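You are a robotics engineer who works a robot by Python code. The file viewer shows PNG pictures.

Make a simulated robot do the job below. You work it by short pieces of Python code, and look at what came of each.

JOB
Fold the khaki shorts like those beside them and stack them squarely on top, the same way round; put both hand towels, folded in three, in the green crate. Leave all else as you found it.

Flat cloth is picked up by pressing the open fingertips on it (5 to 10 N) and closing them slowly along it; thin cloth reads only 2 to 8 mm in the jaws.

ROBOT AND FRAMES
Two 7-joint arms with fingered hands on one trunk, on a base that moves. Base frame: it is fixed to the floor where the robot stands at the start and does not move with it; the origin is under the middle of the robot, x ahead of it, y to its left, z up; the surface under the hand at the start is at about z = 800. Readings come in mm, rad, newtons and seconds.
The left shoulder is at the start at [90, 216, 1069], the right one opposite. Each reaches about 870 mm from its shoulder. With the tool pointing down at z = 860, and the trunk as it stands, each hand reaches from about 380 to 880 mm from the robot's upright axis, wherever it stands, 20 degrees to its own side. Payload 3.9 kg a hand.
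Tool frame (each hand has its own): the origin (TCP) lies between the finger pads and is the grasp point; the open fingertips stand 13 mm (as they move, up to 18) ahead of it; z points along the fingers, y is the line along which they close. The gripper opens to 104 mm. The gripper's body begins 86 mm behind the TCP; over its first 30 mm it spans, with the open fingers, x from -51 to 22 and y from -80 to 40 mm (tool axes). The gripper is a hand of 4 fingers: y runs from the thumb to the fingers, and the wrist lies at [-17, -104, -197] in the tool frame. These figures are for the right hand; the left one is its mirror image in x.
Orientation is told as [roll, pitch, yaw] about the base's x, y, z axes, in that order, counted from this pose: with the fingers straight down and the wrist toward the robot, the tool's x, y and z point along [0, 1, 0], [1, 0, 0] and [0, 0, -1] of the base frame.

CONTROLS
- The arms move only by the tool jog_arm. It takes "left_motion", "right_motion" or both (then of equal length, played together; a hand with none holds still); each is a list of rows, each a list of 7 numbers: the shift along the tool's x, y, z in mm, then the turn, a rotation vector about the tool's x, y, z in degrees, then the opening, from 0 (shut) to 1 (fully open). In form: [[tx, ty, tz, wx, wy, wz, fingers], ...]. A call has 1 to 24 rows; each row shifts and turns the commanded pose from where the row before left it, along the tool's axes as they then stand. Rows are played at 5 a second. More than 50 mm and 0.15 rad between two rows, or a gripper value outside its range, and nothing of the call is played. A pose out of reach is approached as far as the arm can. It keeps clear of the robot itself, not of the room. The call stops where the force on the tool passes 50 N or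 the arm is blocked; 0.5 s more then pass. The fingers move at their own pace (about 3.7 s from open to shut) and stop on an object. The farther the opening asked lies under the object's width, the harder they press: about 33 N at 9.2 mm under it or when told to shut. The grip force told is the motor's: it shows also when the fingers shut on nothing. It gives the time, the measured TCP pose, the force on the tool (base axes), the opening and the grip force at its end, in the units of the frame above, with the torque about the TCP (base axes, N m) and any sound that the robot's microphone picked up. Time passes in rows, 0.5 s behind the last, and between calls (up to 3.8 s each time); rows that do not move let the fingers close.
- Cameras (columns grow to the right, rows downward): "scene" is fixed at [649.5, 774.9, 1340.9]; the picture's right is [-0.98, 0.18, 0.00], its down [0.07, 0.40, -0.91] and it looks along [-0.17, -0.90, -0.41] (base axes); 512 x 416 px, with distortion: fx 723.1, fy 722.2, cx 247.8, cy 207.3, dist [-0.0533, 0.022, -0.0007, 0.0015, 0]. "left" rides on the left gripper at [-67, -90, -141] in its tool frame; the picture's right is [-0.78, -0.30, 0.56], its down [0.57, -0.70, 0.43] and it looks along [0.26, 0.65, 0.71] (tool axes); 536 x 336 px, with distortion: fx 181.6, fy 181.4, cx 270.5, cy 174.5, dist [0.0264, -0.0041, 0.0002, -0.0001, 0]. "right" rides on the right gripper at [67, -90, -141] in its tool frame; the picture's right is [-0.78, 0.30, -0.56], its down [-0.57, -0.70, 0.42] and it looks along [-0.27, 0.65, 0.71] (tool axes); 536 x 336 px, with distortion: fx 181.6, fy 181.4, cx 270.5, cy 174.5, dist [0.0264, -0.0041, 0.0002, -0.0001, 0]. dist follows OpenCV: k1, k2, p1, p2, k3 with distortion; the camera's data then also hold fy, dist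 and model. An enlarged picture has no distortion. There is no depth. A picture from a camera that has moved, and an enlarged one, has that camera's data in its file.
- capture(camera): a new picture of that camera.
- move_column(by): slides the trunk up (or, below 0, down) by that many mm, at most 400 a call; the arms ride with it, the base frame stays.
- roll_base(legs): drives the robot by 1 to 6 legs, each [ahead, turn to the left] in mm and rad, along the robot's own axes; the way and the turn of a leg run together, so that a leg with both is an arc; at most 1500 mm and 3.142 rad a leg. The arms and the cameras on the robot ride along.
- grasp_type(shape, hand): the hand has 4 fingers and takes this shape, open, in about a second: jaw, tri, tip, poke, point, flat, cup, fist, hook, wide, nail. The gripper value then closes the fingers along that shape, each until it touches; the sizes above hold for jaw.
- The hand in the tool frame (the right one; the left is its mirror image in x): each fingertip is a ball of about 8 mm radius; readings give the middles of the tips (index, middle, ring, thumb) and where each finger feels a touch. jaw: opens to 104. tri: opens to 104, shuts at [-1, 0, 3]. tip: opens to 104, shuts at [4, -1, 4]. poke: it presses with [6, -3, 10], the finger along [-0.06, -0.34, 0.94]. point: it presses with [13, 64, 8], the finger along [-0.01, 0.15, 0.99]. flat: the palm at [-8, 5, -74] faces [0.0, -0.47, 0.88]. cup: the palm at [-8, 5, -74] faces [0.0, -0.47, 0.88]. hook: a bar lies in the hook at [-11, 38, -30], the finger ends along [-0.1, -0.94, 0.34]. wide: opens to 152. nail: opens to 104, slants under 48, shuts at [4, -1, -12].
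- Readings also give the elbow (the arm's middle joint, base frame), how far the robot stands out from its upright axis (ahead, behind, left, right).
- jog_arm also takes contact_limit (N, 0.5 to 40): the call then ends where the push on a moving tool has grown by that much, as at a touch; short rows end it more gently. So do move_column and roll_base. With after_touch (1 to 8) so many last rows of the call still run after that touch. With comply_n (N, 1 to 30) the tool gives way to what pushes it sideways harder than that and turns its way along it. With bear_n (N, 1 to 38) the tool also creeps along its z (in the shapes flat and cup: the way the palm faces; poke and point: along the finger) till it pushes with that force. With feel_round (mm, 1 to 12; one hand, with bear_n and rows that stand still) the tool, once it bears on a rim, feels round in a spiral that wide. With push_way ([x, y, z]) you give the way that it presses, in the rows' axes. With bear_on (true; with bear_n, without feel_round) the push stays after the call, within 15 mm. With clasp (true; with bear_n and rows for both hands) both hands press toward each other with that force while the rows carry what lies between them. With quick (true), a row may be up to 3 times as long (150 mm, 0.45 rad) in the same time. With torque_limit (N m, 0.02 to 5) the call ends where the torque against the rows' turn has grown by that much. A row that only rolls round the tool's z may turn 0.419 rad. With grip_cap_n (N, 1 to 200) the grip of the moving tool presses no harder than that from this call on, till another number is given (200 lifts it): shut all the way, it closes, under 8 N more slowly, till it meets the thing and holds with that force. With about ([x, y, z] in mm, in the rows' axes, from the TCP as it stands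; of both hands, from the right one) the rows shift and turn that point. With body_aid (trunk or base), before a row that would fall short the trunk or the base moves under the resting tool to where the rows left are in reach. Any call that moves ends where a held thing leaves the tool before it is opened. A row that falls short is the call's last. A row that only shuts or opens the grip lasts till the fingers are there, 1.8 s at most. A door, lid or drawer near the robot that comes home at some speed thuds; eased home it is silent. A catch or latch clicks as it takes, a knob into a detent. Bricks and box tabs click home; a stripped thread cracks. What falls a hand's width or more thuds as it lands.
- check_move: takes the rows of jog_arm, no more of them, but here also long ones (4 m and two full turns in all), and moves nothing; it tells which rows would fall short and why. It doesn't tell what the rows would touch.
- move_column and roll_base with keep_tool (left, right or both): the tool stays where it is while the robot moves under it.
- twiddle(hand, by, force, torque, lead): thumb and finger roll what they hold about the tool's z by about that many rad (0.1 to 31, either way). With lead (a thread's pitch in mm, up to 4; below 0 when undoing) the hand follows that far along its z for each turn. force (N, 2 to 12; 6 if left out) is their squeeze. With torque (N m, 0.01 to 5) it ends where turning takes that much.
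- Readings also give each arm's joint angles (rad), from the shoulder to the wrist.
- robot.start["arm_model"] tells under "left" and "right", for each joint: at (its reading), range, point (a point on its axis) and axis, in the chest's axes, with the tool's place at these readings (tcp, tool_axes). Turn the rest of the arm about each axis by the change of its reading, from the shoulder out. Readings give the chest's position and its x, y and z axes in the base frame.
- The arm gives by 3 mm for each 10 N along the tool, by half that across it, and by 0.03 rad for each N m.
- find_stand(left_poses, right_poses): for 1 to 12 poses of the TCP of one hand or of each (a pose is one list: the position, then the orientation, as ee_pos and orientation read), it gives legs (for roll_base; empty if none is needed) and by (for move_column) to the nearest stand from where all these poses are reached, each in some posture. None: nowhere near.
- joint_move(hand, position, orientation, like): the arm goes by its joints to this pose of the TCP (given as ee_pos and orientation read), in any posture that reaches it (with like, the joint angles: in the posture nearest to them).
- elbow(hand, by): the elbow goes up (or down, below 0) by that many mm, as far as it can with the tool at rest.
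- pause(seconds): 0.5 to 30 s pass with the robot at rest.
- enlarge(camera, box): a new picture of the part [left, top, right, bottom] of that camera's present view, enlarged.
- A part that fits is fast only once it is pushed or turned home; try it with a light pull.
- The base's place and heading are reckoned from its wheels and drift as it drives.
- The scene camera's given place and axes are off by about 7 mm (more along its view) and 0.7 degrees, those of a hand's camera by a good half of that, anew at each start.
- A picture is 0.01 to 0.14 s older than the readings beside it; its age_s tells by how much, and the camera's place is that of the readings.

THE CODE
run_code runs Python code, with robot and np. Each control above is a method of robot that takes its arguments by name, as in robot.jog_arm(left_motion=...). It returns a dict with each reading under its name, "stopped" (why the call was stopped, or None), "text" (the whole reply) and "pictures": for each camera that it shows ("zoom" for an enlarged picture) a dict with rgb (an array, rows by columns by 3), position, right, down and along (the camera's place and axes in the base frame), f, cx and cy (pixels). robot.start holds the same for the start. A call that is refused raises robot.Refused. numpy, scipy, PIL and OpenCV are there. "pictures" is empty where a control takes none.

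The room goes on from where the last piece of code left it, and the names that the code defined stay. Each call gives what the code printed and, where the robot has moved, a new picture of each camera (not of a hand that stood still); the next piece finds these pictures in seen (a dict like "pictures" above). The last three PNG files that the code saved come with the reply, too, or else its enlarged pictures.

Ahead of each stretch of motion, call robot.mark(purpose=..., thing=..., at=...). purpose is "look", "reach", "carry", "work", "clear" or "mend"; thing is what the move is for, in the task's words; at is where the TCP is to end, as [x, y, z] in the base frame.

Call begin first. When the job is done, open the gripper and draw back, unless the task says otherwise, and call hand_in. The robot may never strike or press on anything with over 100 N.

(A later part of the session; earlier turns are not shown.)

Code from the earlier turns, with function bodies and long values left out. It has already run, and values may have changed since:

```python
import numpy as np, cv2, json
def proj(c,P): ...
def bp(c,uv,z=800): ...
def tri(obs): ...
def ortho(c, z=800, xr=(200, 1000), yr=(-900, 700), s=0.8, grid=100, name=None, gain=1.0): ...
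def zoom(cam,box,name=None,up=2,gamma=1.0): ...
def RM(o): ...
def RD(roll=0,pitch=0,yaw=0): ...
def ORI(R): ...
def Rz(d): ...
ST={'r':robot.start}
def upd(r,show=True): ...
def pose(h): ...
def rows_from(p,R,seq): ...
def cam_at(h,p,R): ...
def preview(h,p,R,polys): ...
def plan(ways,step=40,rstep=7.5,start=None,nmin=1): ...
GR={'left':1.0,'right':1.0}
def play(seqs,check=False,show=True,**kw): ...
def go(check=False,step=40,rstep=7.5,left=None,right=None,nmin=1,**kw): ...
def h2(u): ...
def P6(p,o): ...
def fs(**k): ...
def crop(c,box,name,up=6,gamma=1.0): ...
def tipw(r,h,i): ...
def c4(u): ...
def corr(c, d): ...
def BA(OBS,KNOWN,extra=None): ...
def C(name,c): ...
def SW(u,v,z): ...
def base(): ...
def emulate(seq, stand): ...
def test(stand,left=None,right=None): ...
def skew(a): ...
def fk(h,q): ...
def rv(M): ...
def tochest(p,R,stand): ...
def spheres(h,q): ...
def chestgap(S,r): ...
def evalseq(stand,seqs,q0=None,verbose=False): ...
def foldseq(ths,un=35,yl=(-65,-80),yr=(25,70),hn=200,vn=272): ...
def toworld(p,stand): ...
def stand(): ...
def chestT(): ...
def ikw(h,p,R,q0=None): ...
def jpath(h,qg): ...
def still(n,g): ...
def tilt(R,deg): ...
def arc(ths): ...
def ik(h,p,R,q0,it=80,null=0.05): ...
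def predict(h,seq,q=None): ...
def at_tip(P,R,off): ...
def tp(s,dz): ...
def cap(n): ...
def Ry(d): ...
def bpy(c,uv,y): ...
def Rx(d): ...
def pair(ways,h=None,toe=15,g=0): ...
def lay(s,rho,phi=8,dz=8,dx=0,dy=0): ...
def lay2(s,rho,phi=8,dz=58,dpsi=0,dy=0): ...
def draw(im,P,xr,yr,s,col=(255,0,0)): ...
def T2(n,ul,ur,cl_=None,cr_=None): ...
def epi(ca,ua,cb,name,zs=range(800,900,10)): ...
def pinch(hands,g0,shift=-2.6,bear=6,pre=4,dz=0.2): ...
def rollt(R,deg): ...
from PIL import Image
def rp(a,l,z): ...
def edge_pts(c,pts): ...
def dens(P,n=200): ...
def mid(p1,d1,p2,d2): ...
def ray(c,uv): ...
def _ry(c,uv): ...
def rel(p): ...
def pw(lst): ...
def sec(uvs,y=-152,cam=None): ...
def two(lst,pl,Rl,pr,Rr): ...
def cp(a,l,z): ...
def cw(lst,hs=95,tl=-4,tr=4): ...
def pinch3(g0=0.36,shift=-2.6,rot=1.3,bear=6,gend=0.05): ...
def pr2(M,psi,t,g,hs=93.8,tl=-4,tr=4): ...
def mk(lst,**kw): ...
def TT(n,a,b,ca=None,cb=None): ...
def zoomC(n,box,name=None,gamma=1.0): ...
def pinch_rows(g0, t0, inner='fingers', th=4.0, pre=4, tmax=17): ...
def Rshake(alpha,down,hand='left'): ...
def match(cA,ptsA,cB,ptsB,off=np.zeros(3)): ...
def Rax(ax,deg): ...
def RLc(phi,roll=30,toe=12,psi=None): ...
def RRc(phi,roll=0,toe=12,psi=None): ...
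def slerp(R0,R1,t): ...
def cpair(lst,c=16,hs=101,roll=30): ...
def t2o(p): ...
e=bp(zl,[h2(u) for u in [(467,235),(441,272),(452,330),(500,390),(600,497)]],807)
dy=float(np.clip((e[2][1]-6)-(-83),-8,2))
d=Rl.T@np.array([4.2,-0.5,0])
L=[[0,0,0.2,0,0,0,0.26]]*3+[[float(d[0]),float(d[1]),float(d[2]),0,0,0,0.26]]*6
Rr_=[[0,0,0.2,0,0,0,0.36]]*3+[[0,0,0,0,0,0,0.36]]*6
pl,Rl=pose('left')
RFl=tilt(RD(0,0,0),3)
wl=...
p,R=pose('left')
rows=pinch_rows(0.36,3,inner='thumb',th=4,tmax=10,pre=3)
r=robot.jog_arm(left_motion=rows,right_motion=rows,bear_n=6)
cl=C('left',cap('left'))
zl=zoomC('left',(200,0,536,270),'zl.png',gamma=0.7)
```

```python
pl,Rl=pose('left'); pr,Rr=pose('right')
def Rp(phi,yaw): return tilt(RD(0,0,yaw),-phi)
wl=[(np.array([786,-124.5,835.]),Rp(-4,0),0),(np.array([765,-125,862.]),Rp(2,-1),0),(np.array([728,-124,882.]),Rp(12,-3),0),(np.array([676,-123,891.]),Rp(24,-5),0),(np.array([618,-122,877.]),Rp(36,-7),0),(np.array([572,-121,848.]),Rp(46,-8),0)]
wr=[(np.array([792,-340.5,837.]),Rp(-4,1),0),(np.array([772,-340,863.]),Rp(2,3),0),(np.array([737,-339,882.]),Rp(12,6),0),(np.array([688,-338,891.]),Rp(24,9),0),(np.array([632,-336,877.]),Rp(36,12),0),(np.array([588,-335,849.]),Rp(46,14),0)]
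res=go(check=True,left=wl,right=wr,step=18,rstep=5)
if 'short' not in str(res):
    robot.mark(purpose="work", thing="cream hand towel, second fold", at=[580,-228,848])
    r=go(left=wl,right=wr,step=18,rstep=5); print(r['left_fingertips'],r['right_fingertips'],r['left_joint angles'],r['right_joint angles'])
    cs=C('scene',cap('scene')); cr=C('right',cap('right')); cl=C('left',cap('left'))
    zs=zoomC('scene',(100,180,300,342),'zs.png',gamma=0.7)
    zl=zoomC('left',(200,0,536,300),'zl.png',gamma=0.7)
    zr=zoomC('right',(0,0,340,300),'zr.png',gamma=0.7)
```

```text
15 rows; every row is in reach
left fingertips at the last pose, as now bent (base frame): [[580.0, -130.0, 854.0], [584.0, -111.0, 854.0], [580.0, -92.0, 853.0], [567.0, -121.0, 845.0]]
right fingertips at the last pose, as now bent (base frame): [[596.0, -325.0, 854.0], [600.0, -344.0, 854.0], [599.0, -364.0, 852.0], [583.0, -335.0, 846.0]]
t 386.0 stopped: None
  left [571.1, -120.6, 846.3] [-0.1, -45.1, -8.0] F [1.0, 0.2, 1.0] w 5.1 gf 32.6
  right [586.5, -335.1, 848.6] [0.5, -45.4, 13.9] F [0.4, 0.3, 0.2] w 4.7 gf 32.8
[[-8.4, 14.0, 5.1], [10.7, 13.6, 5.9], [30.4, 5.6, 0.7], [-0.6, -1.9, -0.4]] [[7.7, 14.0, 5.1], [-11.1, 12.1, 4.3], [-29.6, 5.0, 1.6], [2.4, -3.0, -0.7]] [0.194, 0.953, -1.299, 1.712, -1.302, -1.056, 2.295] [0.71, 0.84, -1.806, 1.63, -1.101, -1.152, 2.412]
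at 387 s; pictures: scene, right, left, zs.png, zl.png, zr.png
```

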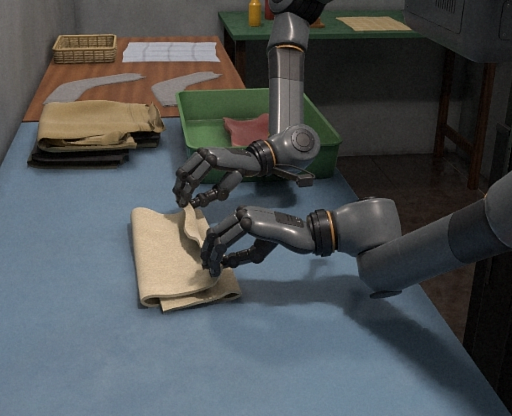

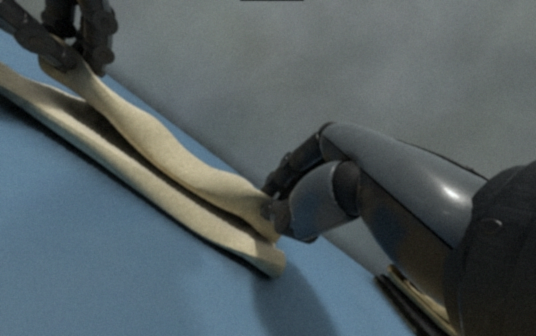

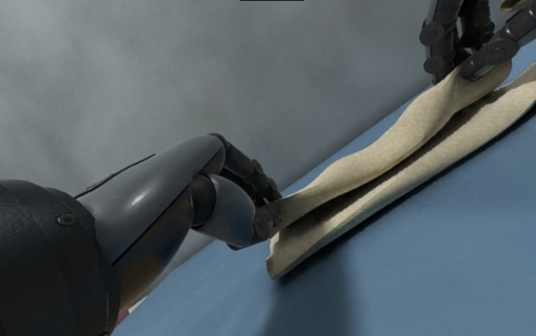

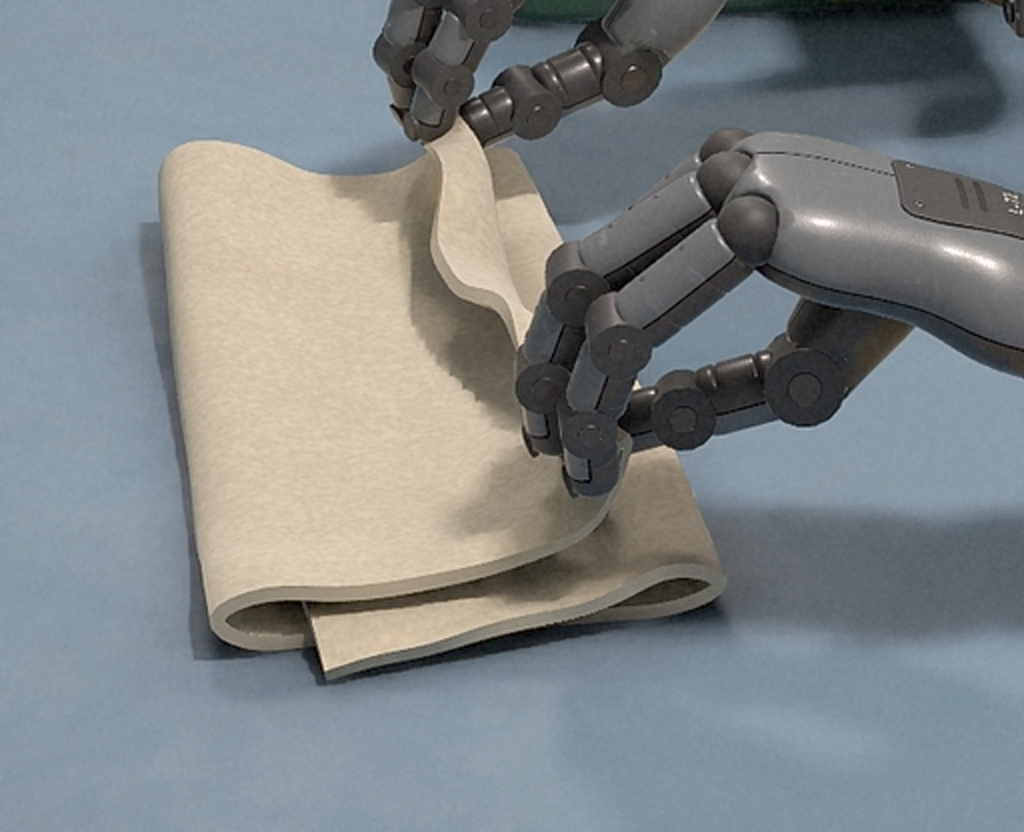

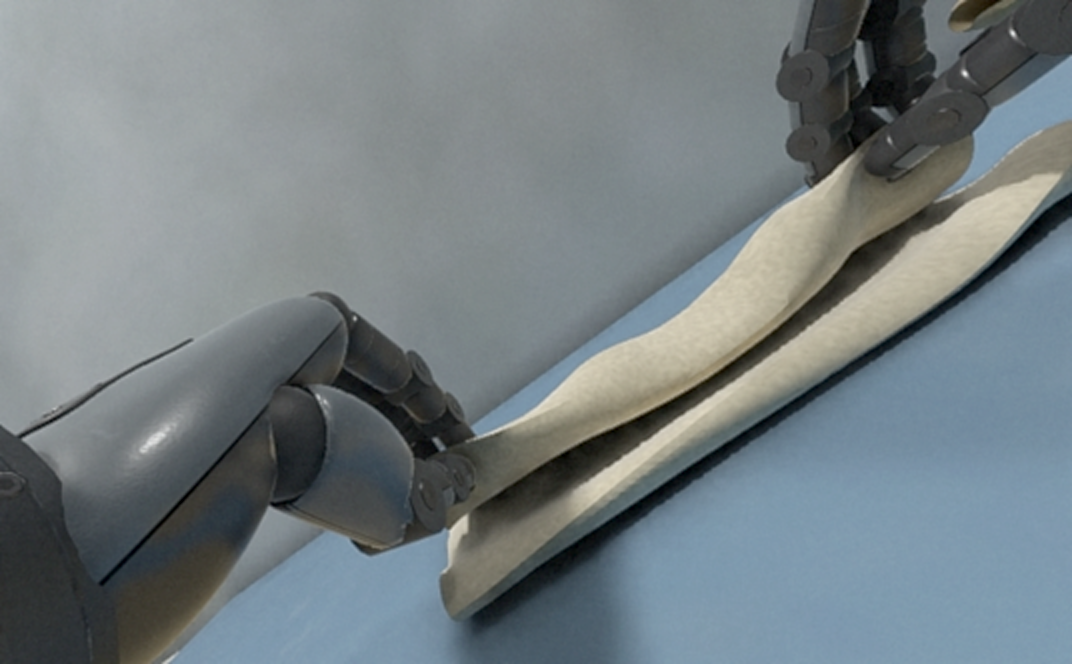

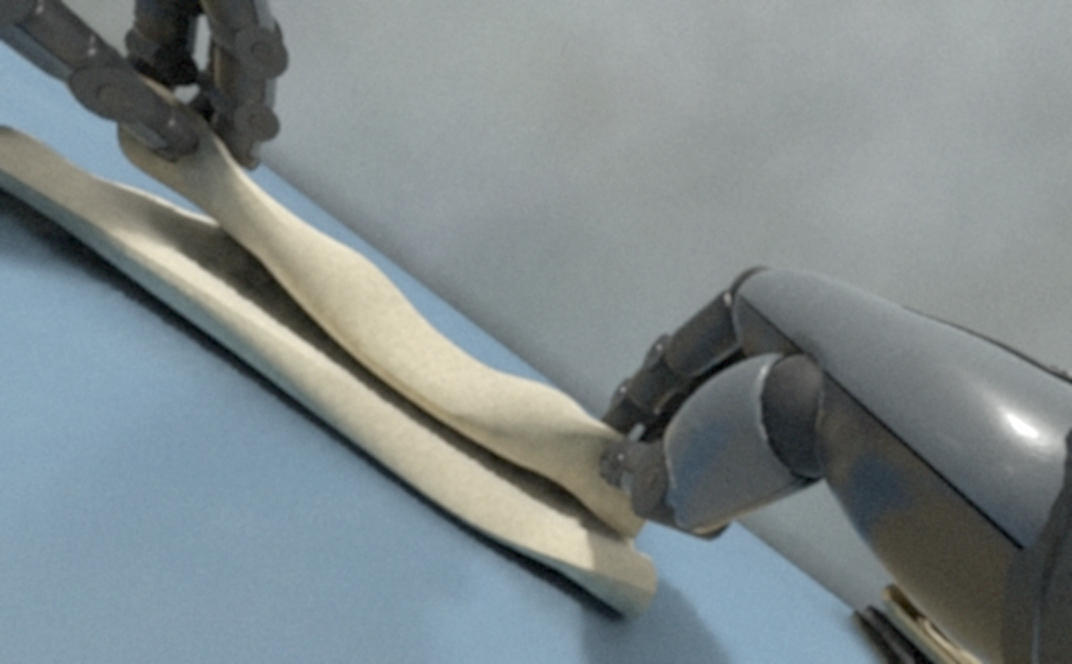

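```python
pl,Rl=pose('left'); pr,Rr=pose('right')
lst=[(-3,-3,0,0.08),(-7,-5,0,0.16),(-14,-5,1,0.22),(-26,-4,4,0.27),(-40,0,10,0.32)]
wl=[(pl+[dx,0,dz],tilt(Rl,t),g) for dx,dz,t,g in lst]; wr=[(pr+[dx,0,dz-1],tilt(Rr,t),g) for dx,dz,t,g in lst]
res=go(check=True,left=wl,right=wr,step=6)
if 'short' not in str(res):
    robot.mark(purpose="clear", thing="cream hand towel, second fold", at=[540,-228,846])
    r=go(left=wl,right=wr,step=6)
    cs=C('scene',cap('scene')); cr=C('right',cap('right')); cl=C('left',cap('left'))
    zs=zoomC('scene',(100,180,300,342),'zs.png',gamma=0.7)
    zl=zoomC('left',(200,0,536,300),'zl.png',gamma=0.7)
    zr=zoomC('right',(0,0,340,300),'zr.png',gamma=0.7)
```

```text
8 rows; every row is in reach
left fingertips at the last pose, as now bent (base frame): [[543.0, -130.0, 851.0], [547.0, -112.0, 850.0], [539.0, -91.0, 849.0], [529.0, -121.0, 846.0]]
right fingertips at the last pose, as now bent (base frame): [[559.0, -324.0, 852.0], [561.0, -343.0, 851.0], [559.0, -364.0, 849.0], [544.0, -334.0, 846.0]]
t 388.7 stopped: None
  left [530.1, -120.7, 846.4] [0.1, -35.2, -8.2] F [0.5, 0.3, 0.4] w 32.0 gf 0.0
  right [546.4, -335.3, 847.8] [0.5, -35.2, 13.9] F [0.1, 0.6, 0.6] w 32.4 gf 0.1
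at 389 s; pictures: scene, right, left, zs.png, zl.png, zr.png
```

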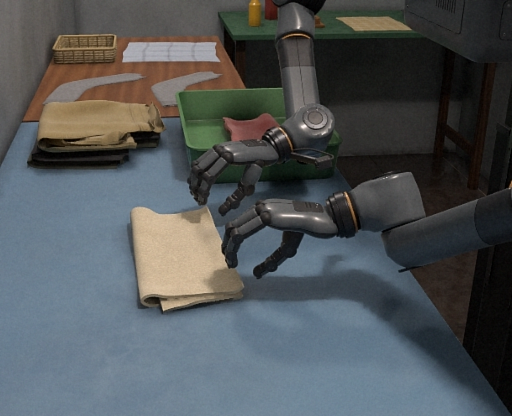

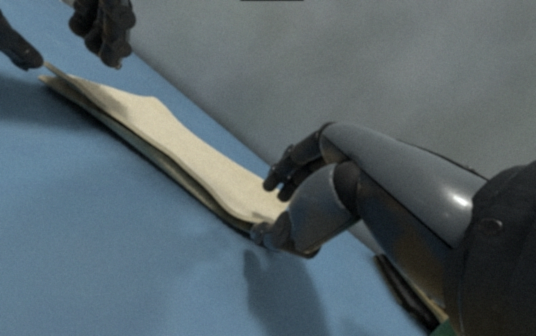

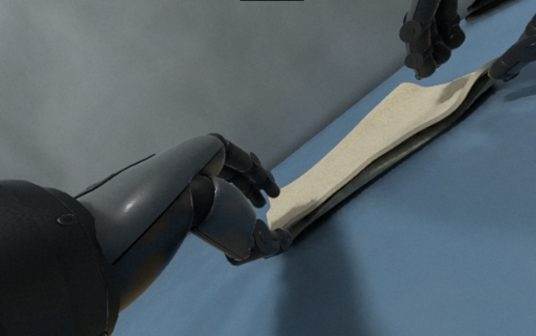

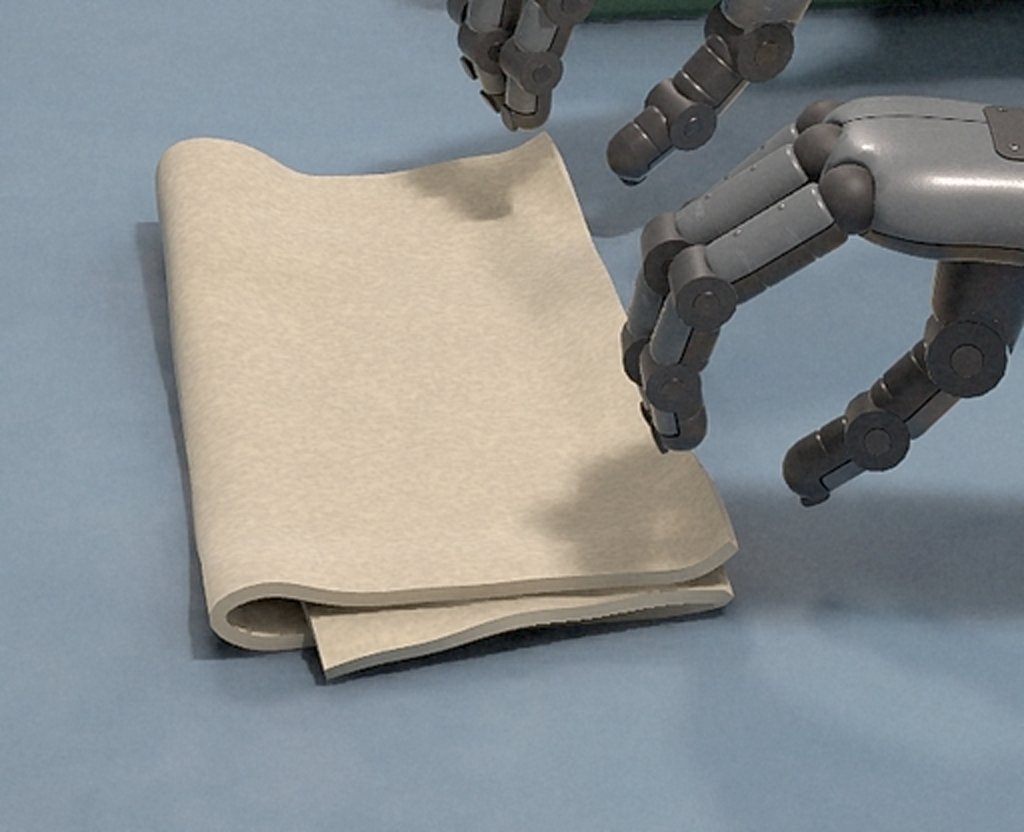

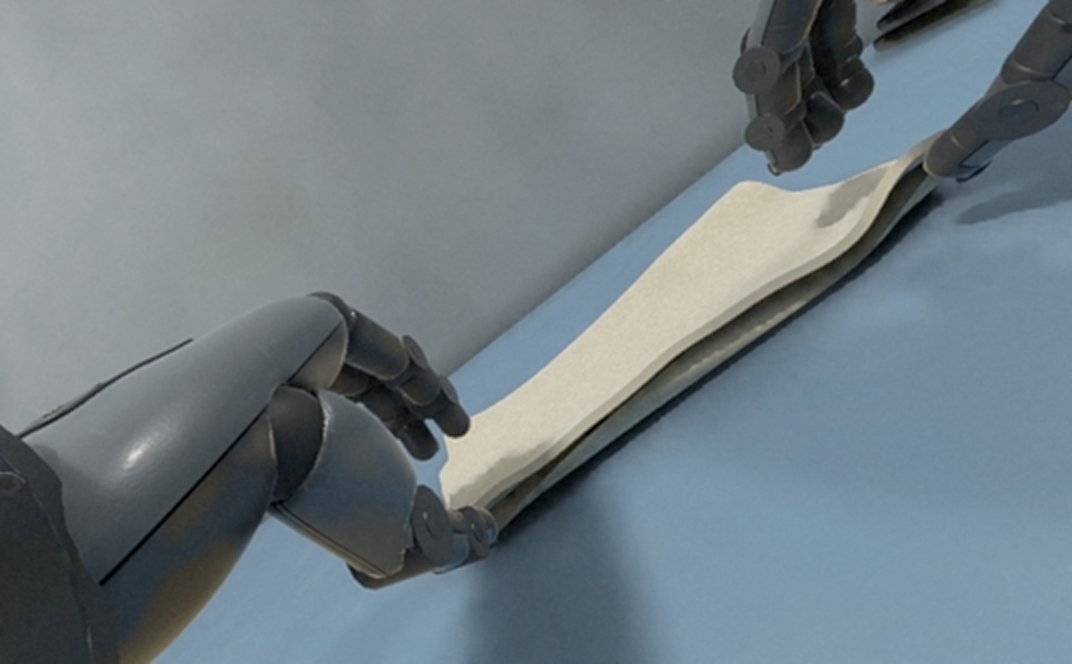

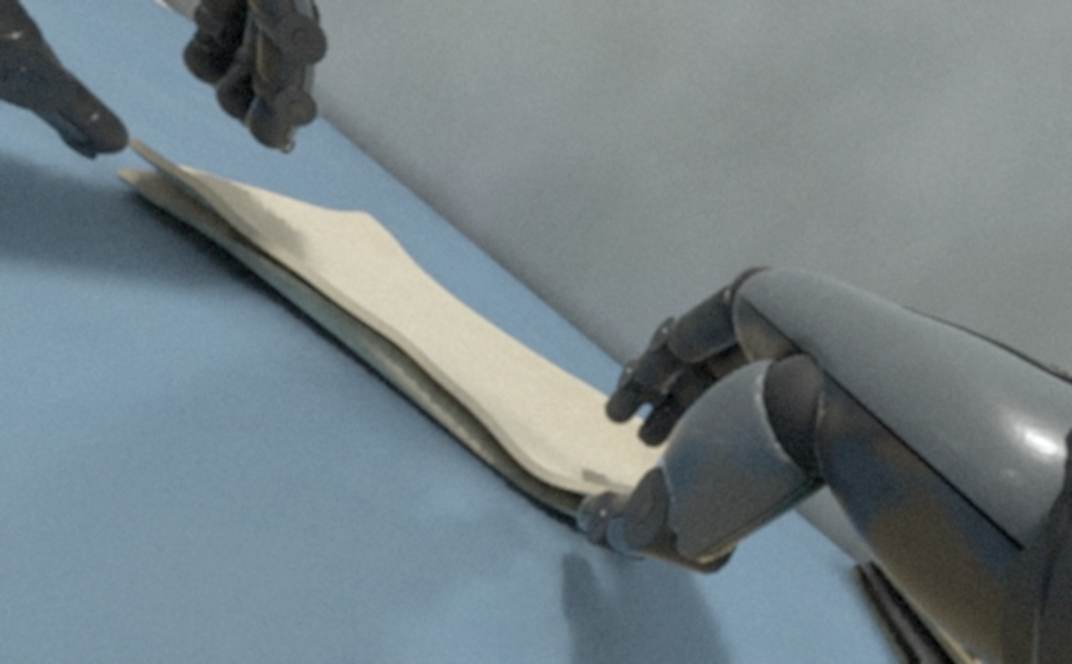

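```python
print(pose('left'),pose('right'))
print(stand())
print(ST['r']['text'])
```

```text
(array([ 530.1, -120.7,  846.4]), array([[ 0.14137071,  0.80843657,  0.57135334],
       [ 0.98995538, -0.11640094, -0.08024442],
       [ 0.00163355,  0.57695852, -0.81677181]])) (array([ 546.4, -335.3,  847.8]), array([[-0.24466923,  0.79353293,  0.55717363],
       [ 0.9695787 ,  0.1958737 ,  0.14680136],
       [ 0.00735605,  0.57614146, -0.81731689]]))
(94.2, -243.6, np.float64(-3.20856365273261), 239.20000000000005)
time: 388.7
left_ee_pos: [530.1, -120.7, 846.4]
left_orientation: [0.002, -0.615, -0.143]
left_force: [0.5, 0.3, 0.4]
left_moment: [0.0, 0.09, -0.06]
left_gripper_width: 32.0
left_grip_force: 0.0
left_shape: jaw
left_fingertips: [[-8.6, 23.3, 3.6], [11.1, 24.3, 4.1], [32.0, 23.5, 0.4], [-0.1, -25.3, 3.4]]
left_joint angles: [0.126, 1.03, -1.297, 1.902, -1.129, -1.019, 2.112]
left_elbow: [230.1, 202.1, 1116.0]
right_ee_pos: [546.4, -335.3, 847.8]
right_orientation: [0.009, -0.614, 0.242]
right_force: [0.1, 0.6, 0.6]
right_moment: [-0.08, 0.07, -0.07]
right_gripper_width: 32.4
right_grip_force: 0.1
right_shape: jaw
right_fingertips: [[9.2, 23.5, 4.3], [-11.0, 24.2, 3.1], [-32.2, 25.4, 1.4], [0.1, -24.8, 2.7]]
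right_joint angles: [0.71, 0.922, -1.831, 1.831, -0.937, -1.11, 2.248]
right_elbow: [313.0, -676.8, 1147.0]
left joints allow a turn about the tool's z of: [2.443, -2.618]
right joints allow a turn about the tool's z of: [2.618, -2.443]
trunk travel left (down, up): [-740.0, 200.0]
robot x, y, heading: [94.2, -243.6, -0.056]
stands out: [500.0, 240.0, 530.0, 500.0]
chest position: [94.6, -246.1, 1286.7]
chest axes: [[0.9985, -0.055, 0.0001], [0.055, 0.9985, 0.0], [-0.0001, 0.0, 1.0]]
stops so far: 2
at 389 s; pictures: none, as the robot has not moved
```

```python
cl=C('left',cap('left')); cr=C('right',cap('right')); cs=C('scene',cap('scene'))
a=ortho(cl,z=815,xr=(430,800),yr=(-480,0),s=1.6,grid=50)
b=ortho(cr,z=815,xr=(430,800),yr=(-480,0),s=1.6,grid=50)
Image.fromarray(np.hstack([a,b])).save('o.png')
Image.fromarray(np.vstack([cl['rgb'],cr['rgb']])).resize((1072,1344),Image.BICUBIC).save('h.png')
Image.fromarray(cs['rgb']).resize((1024,832),Image.BICUBIC).save('s.png')
```

```text
at 389 s; pictures: o.png, h.png, s.png
```

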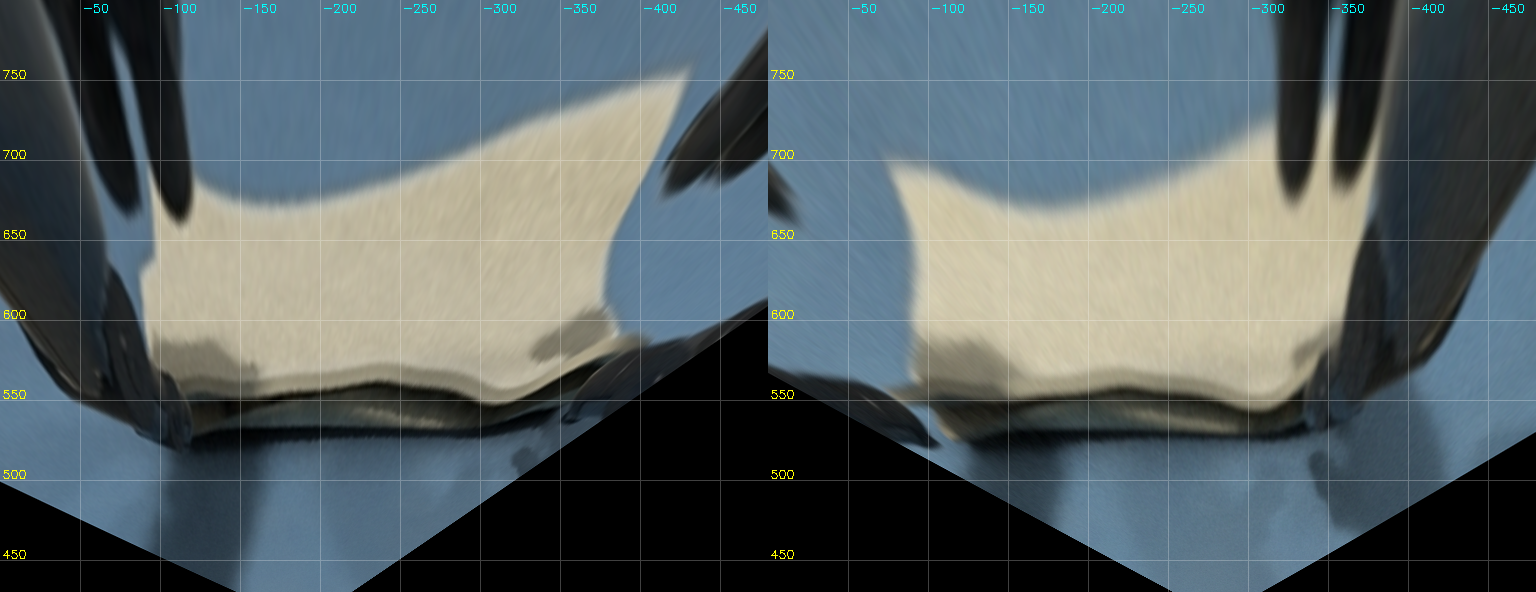

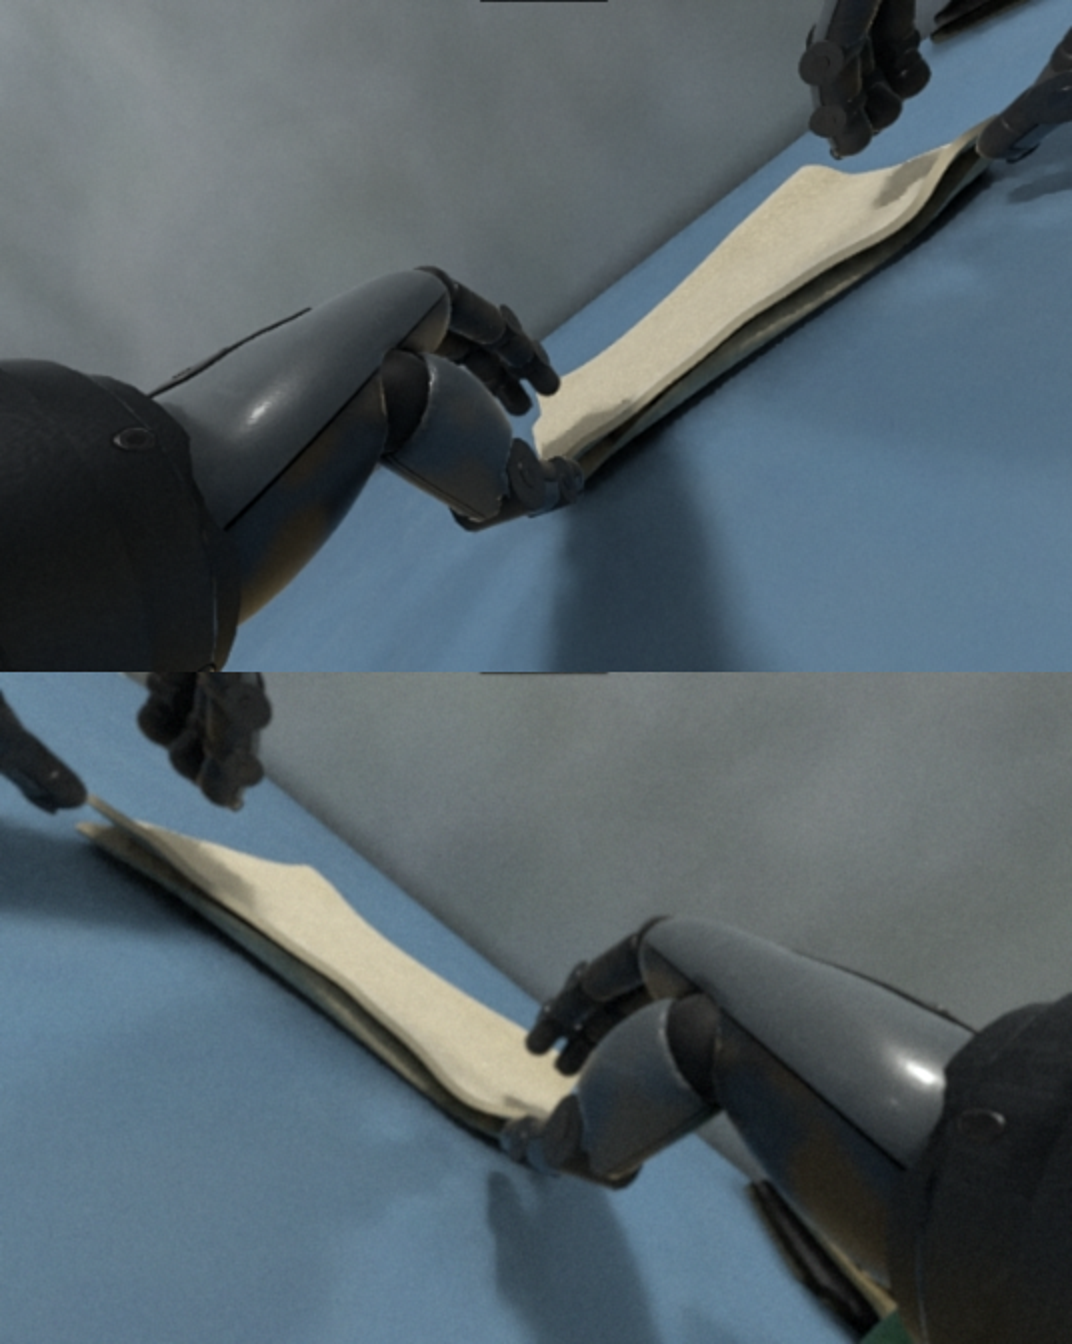

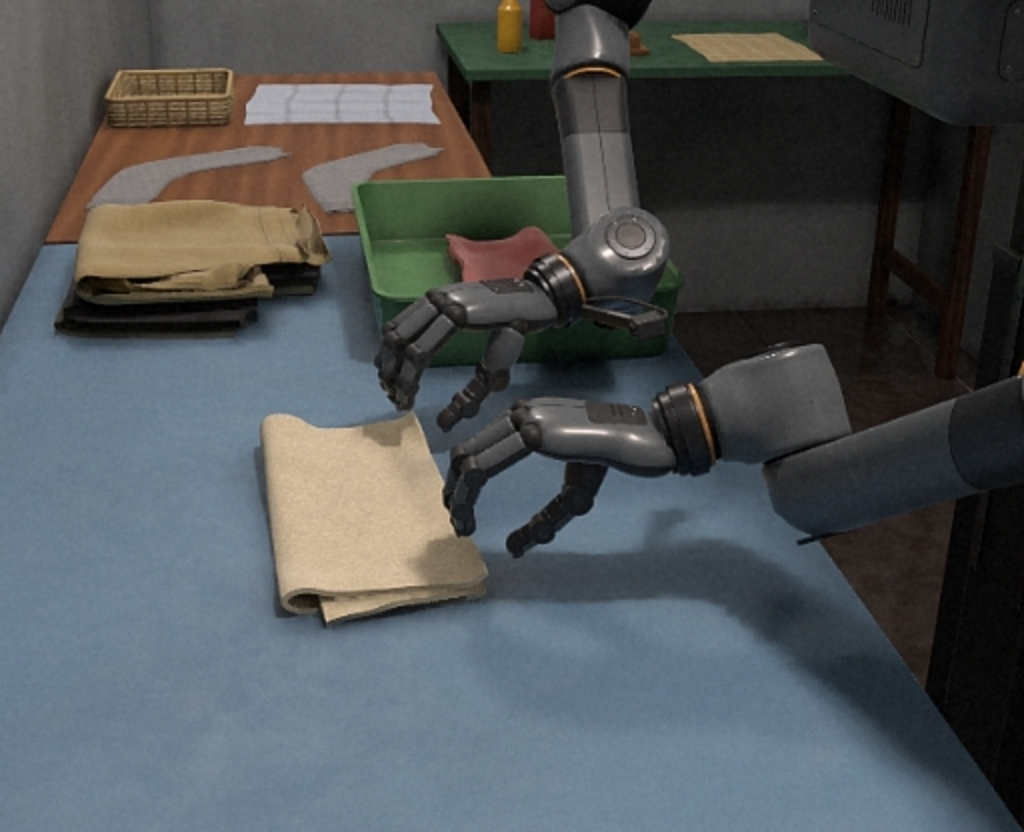

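```python
z1=zoomC('scene',[115,195,265,325],'z1.png')
z2=zoomC('left',[260,50,520,260],'z2.png',gamma=0.8)
z3=zoomC('right',[20,50,290,260],'z3.png',gamma=0.8)
```

```text
at 389 s; pictures: z1.png, z2.png, z3.png
```

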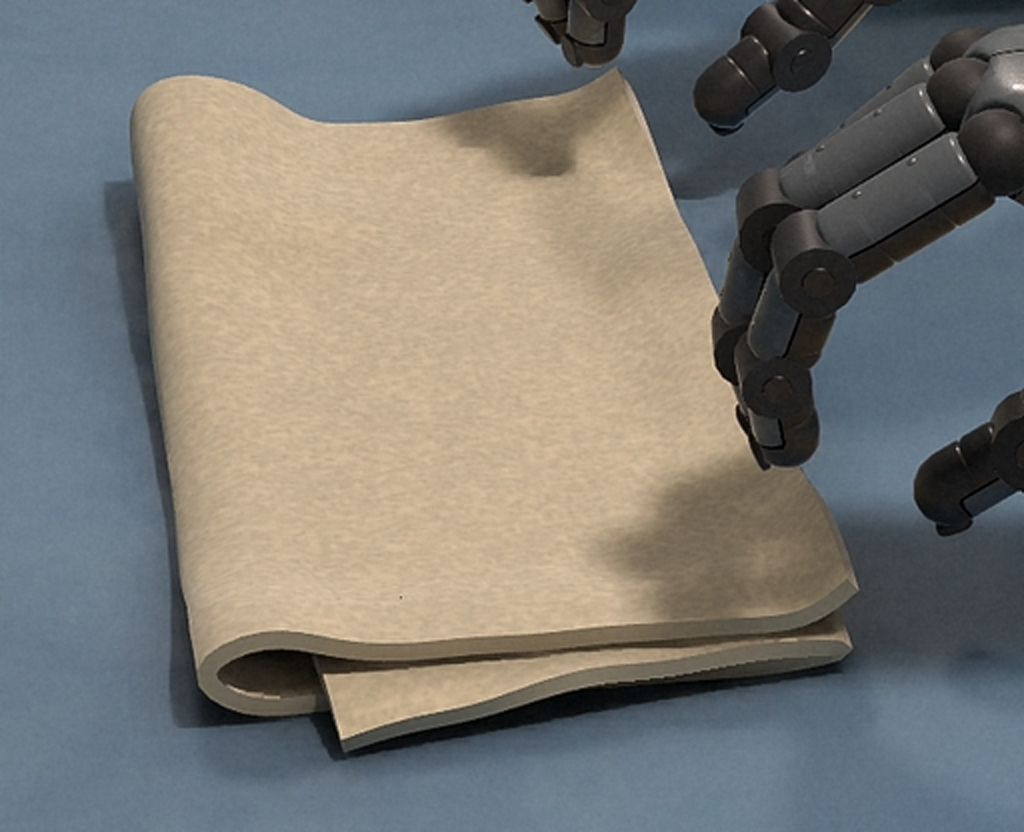

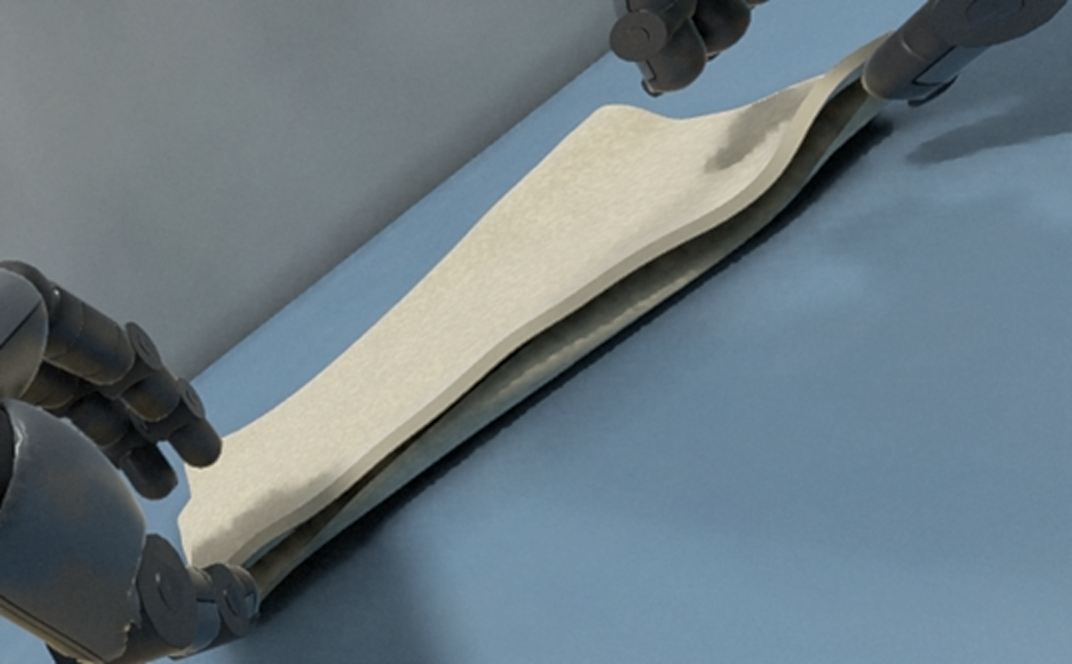

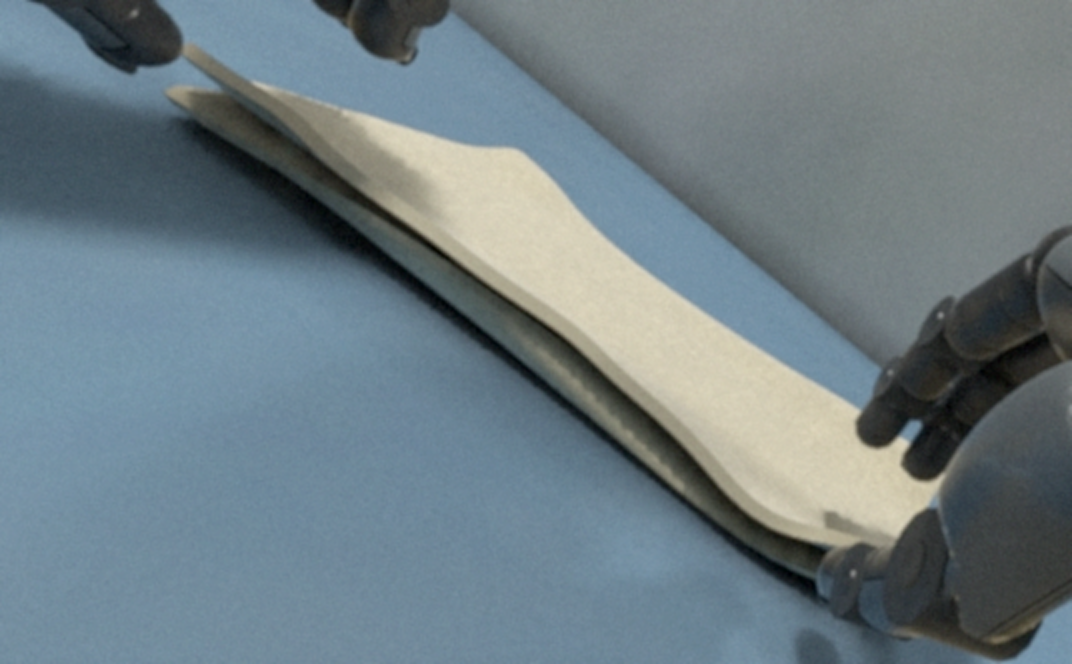

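```python
w=mk([((549,-236,841),2.3,-24,0.35),((556,-239,826),2.3,-17,0.36)])
print(w['left'][-1][0],w['right'][-1][0])
res=go(check=True,step=25,rstep=6,**w)
if 'short' not in str(res['text']):
    robot.mark(purpose='reach',thing='cream hand towel, folded: near edge',at=[float(v) for v in w['right'][-1][0]])
    r=go(step=25,rstep=6,**w)
    z1=zoomC('scene',[115,195,265,325],'z1.png')
    z2=zoomC('left',[220,90,480,300],'z2.png',gamma=0.8)
    z3=zoomC('right',[50,90,320,300],'z3.png',gamma=0.8)
```

```text
[ 552.23563786 -145.27556574  826.        ] [ 559.76436214 -332.72443426  826.        ]
4 rows; every row is in reach
left fingertips at the last pose, as now bent (base frame): [[576.0, -155.0, 830.0], [577.0, -135.0, 830.0], [576.0, -114.0, 834.0], [530.0, -145.0, 816.0]]
right fingertips at the last pose, as now bent (base frame): [[583.0, -322.0, 829.0], [585.0, -341.0, 829.0], [588.0, -362.0, 832.0], [537.0, -336.0, 815.0]]
t 390.6 stopped: None
  left [552.4, -145.7, 825.9] [-0.3, -17.2, -1.6] F [1.0, 0.3, -0.2] w 35.9 gf 0.0
  right [561.6, -333.3, 825.5] [-0.2, -17.0, 6.2] F [0.1, 0.5, -0.1] w 37.1 gf 0.0
at 391 s; pictures: scene, right, left, z1.png, z2.png, z3.png
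```

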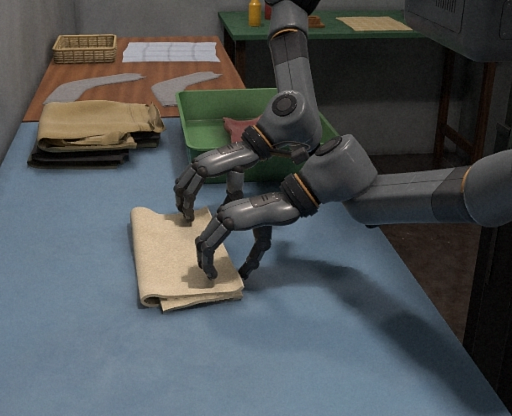

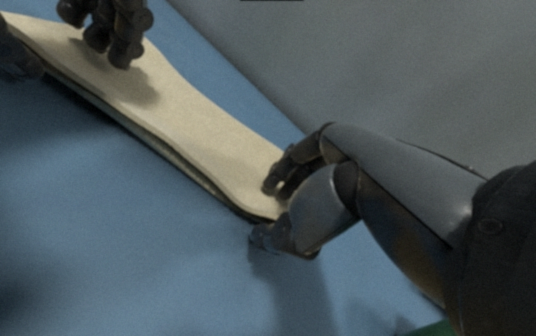

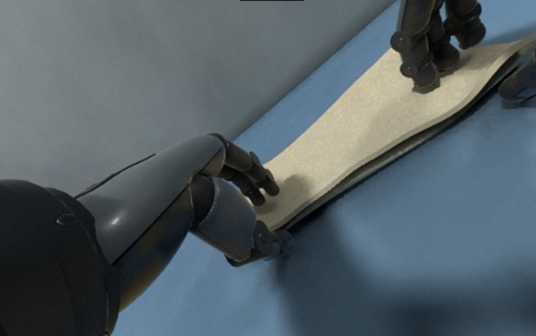

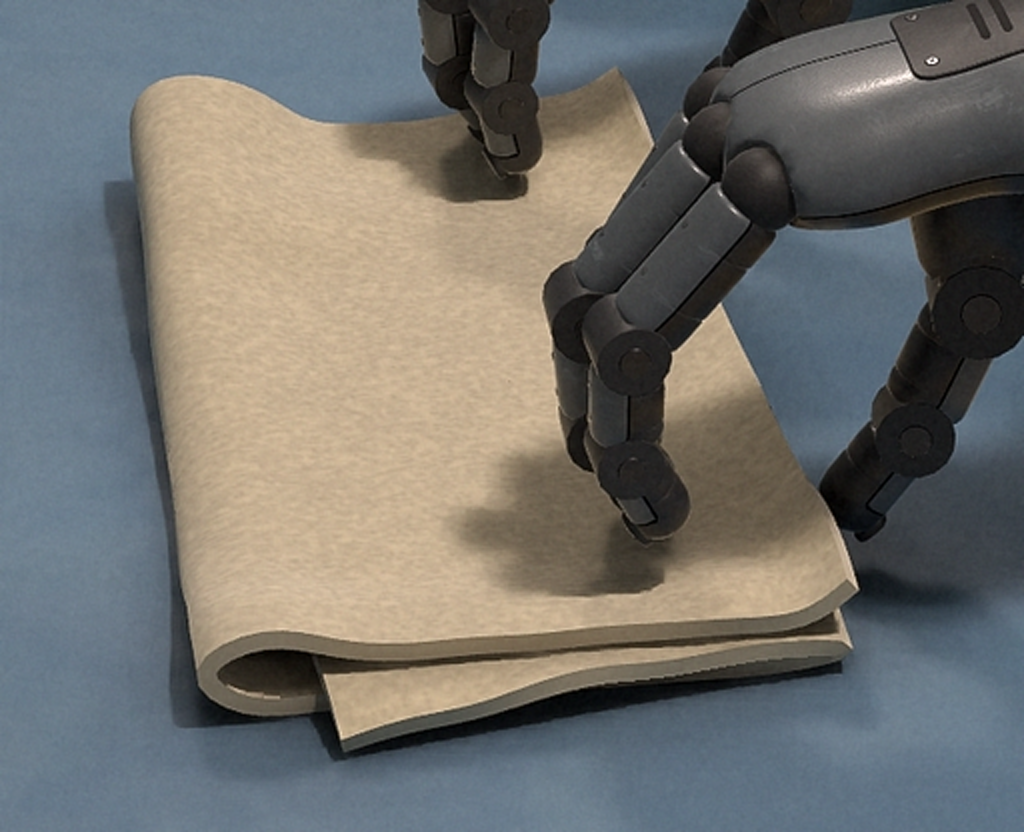

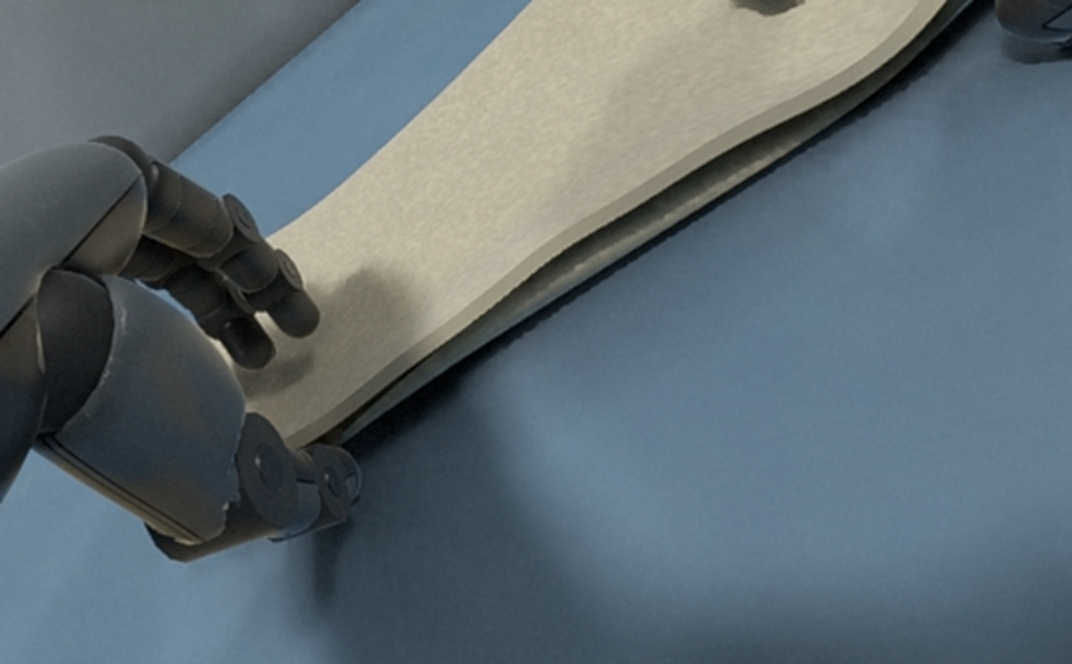

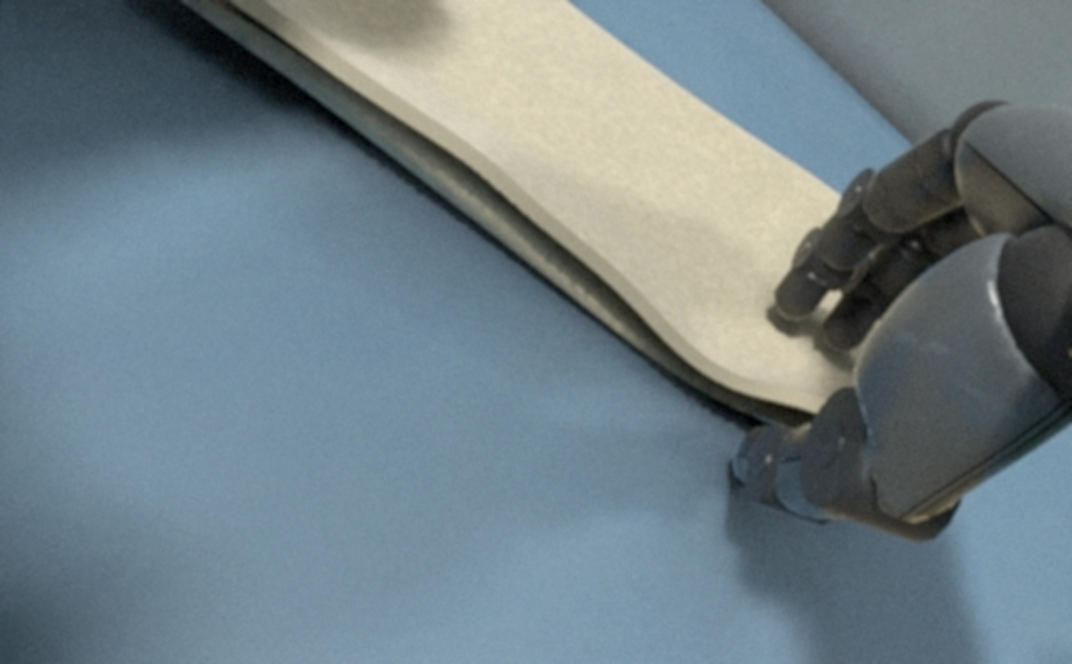

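```python
rows=pinch_rows(0.36,-17,inner='fingers',th=12,tmax=30,pre=4)
print(np.round(rows,2))
robot.mark(purpose='reach',thing='cream hand towel, folded: pinch the near edge',at=[578,-332,818])
r=robot.jog_arm(left_motion=rows,right_motion=rows,bear_n=6); upd(r); GR['left']=GR['right']=0.0
for h in ('left','right'): print(h,r[h+'_fingertips'])
print(r['text'][:1500])
z1=zoomC('scene',[115,195,265,325],'z1.png')
z2=zoomC('left',[220,70,500,290],'z2.png',gamma=0.8)
z3=zoomC('right',[40,70,320,290],'z3.png',gamma=0.8)
```

```text
[[ 0.    0.    0.2   0.    0.    0.    0.36]
 [ 0.    0.    0.2   0.    0.    0.    0.36]
 [ 0.    0.    0.2   0.    0.    0.    0.36]
 [ 0.    0.    0.2   0.    0.    0.    0.36]
 [ 0.    2.14  1.43  0.    0.    0.    0.31]
 [ 0.    2.32  1.04 -1.2   0.    0.    0.26]
 [ 0.    2.44  0.79 -2.6   0.    0.    0.21]
 [ 0.    2.36  0.97 -3.2   0.    0.    0.16]
 [ 0.    2.3   1.1  -4.6   0.    0.    0.11]
 [ 0.    1.57  1.95 -1.6   0.    0.    0.06]
 [ 0.    0.    0.    0.    0.    0.    0.  ]
 [ 0.    0.    0.    0.    0.    0.    0.  ]
 [ 0.    0.    0.    0.    0.    0.    0.  ]]
t 395.0 stopped: None
  left [572.5, -146.5, 811.5] [-0.3, -30.6, -1.5] F [-0.9, -0.6, 5.3] w 9.0 gf 32.9
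  right [577.9, -331.3, 817.7] [0.0, -30.4, 6.2] F [-1.3, 0.6, 6.7] w 5.1 gf 33.4
left [[-8.1, 14.8, 4.1], [11.4, 13.9, 4.1], [30.4, 9.0, 1.4], [-1.6, -2.1, -1.4]]
right [[7.9, 13.0, 4.7], [-10.4, 11.9, 3.5], [-30.0, 6.7, 1.2], [0.8, 0.0, -0.8]]
time: 395.0
left_ee_pos: [572.5, -146.5, 811.5]
left_orientation: [-0.006, -0.534, -0.026]
left_force: [-0.9, -0.6, 5.3]
left_mean force: [-0.86, -0.69, 5.03]
left_moment: [0.06, 0.1, 0.0]
left_gripper_width: 9.0
left_grip_force: 32.9
left_shape: jaw
left_fingertips: [[-8.1, 14.8, 4.1], [11.4, 13.9, 4.1], [30.4, 9.0, 1.4], [-1.6, -2.1, -1.4]]
left_joint angles: [0.188, 0.806, -1.262, 1.723, -0.939, -1.037, 1.993]
left_elbow: [249.9, 156.1, 1074.0]
right_ee_pos: [577.9, -331.3, 817.7]
right_orientation: [0.0, -0.531, 0.108]
right_force: [-1.3, 0.6, 6.7]
right_mean force: [-1.21, 0.49, 6.39]
right_moment: [-0.03, 0.0, -0.06]
right_gripper_width: 5.1
right_grip_force: 33.4
right_shape: jaw
right_fingertips: [[7.9, 13.0, 4.7], [-10.4, 11.9, 3.5], [-30.0, 6.7, 1.2], [0.8, 0.0, -0.8]]
right_joint angles: [0.679, 0.785, -1.752, 1.7, -0.737, -1.129, 2.169]
right_elbow: [321.1, -648.1, 1121.1]
left joints allow a turn about the tool's z of: [6.109, -1.047]
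right joints allow a turn about the tool's z of: [1.222, -2.094]
trunk travel left (down, up): [-740.0, 200.0]
robot x, y, heading: [94.2, -243.6, -0.056]
stands out: [520.0, 240.0, 480.0, 470.0]
chest position: [92.8, -246.2, 1287.9]
chest axes: [[0.9985, -0.055, 0.0016], [0.055, 0.9985, 0.0002], [-0.0016, -0.0001, 1.0]]
stops so far: 2
at 395 s; pictures: scene, right, left, z1.png, z2.png, z3.png
```

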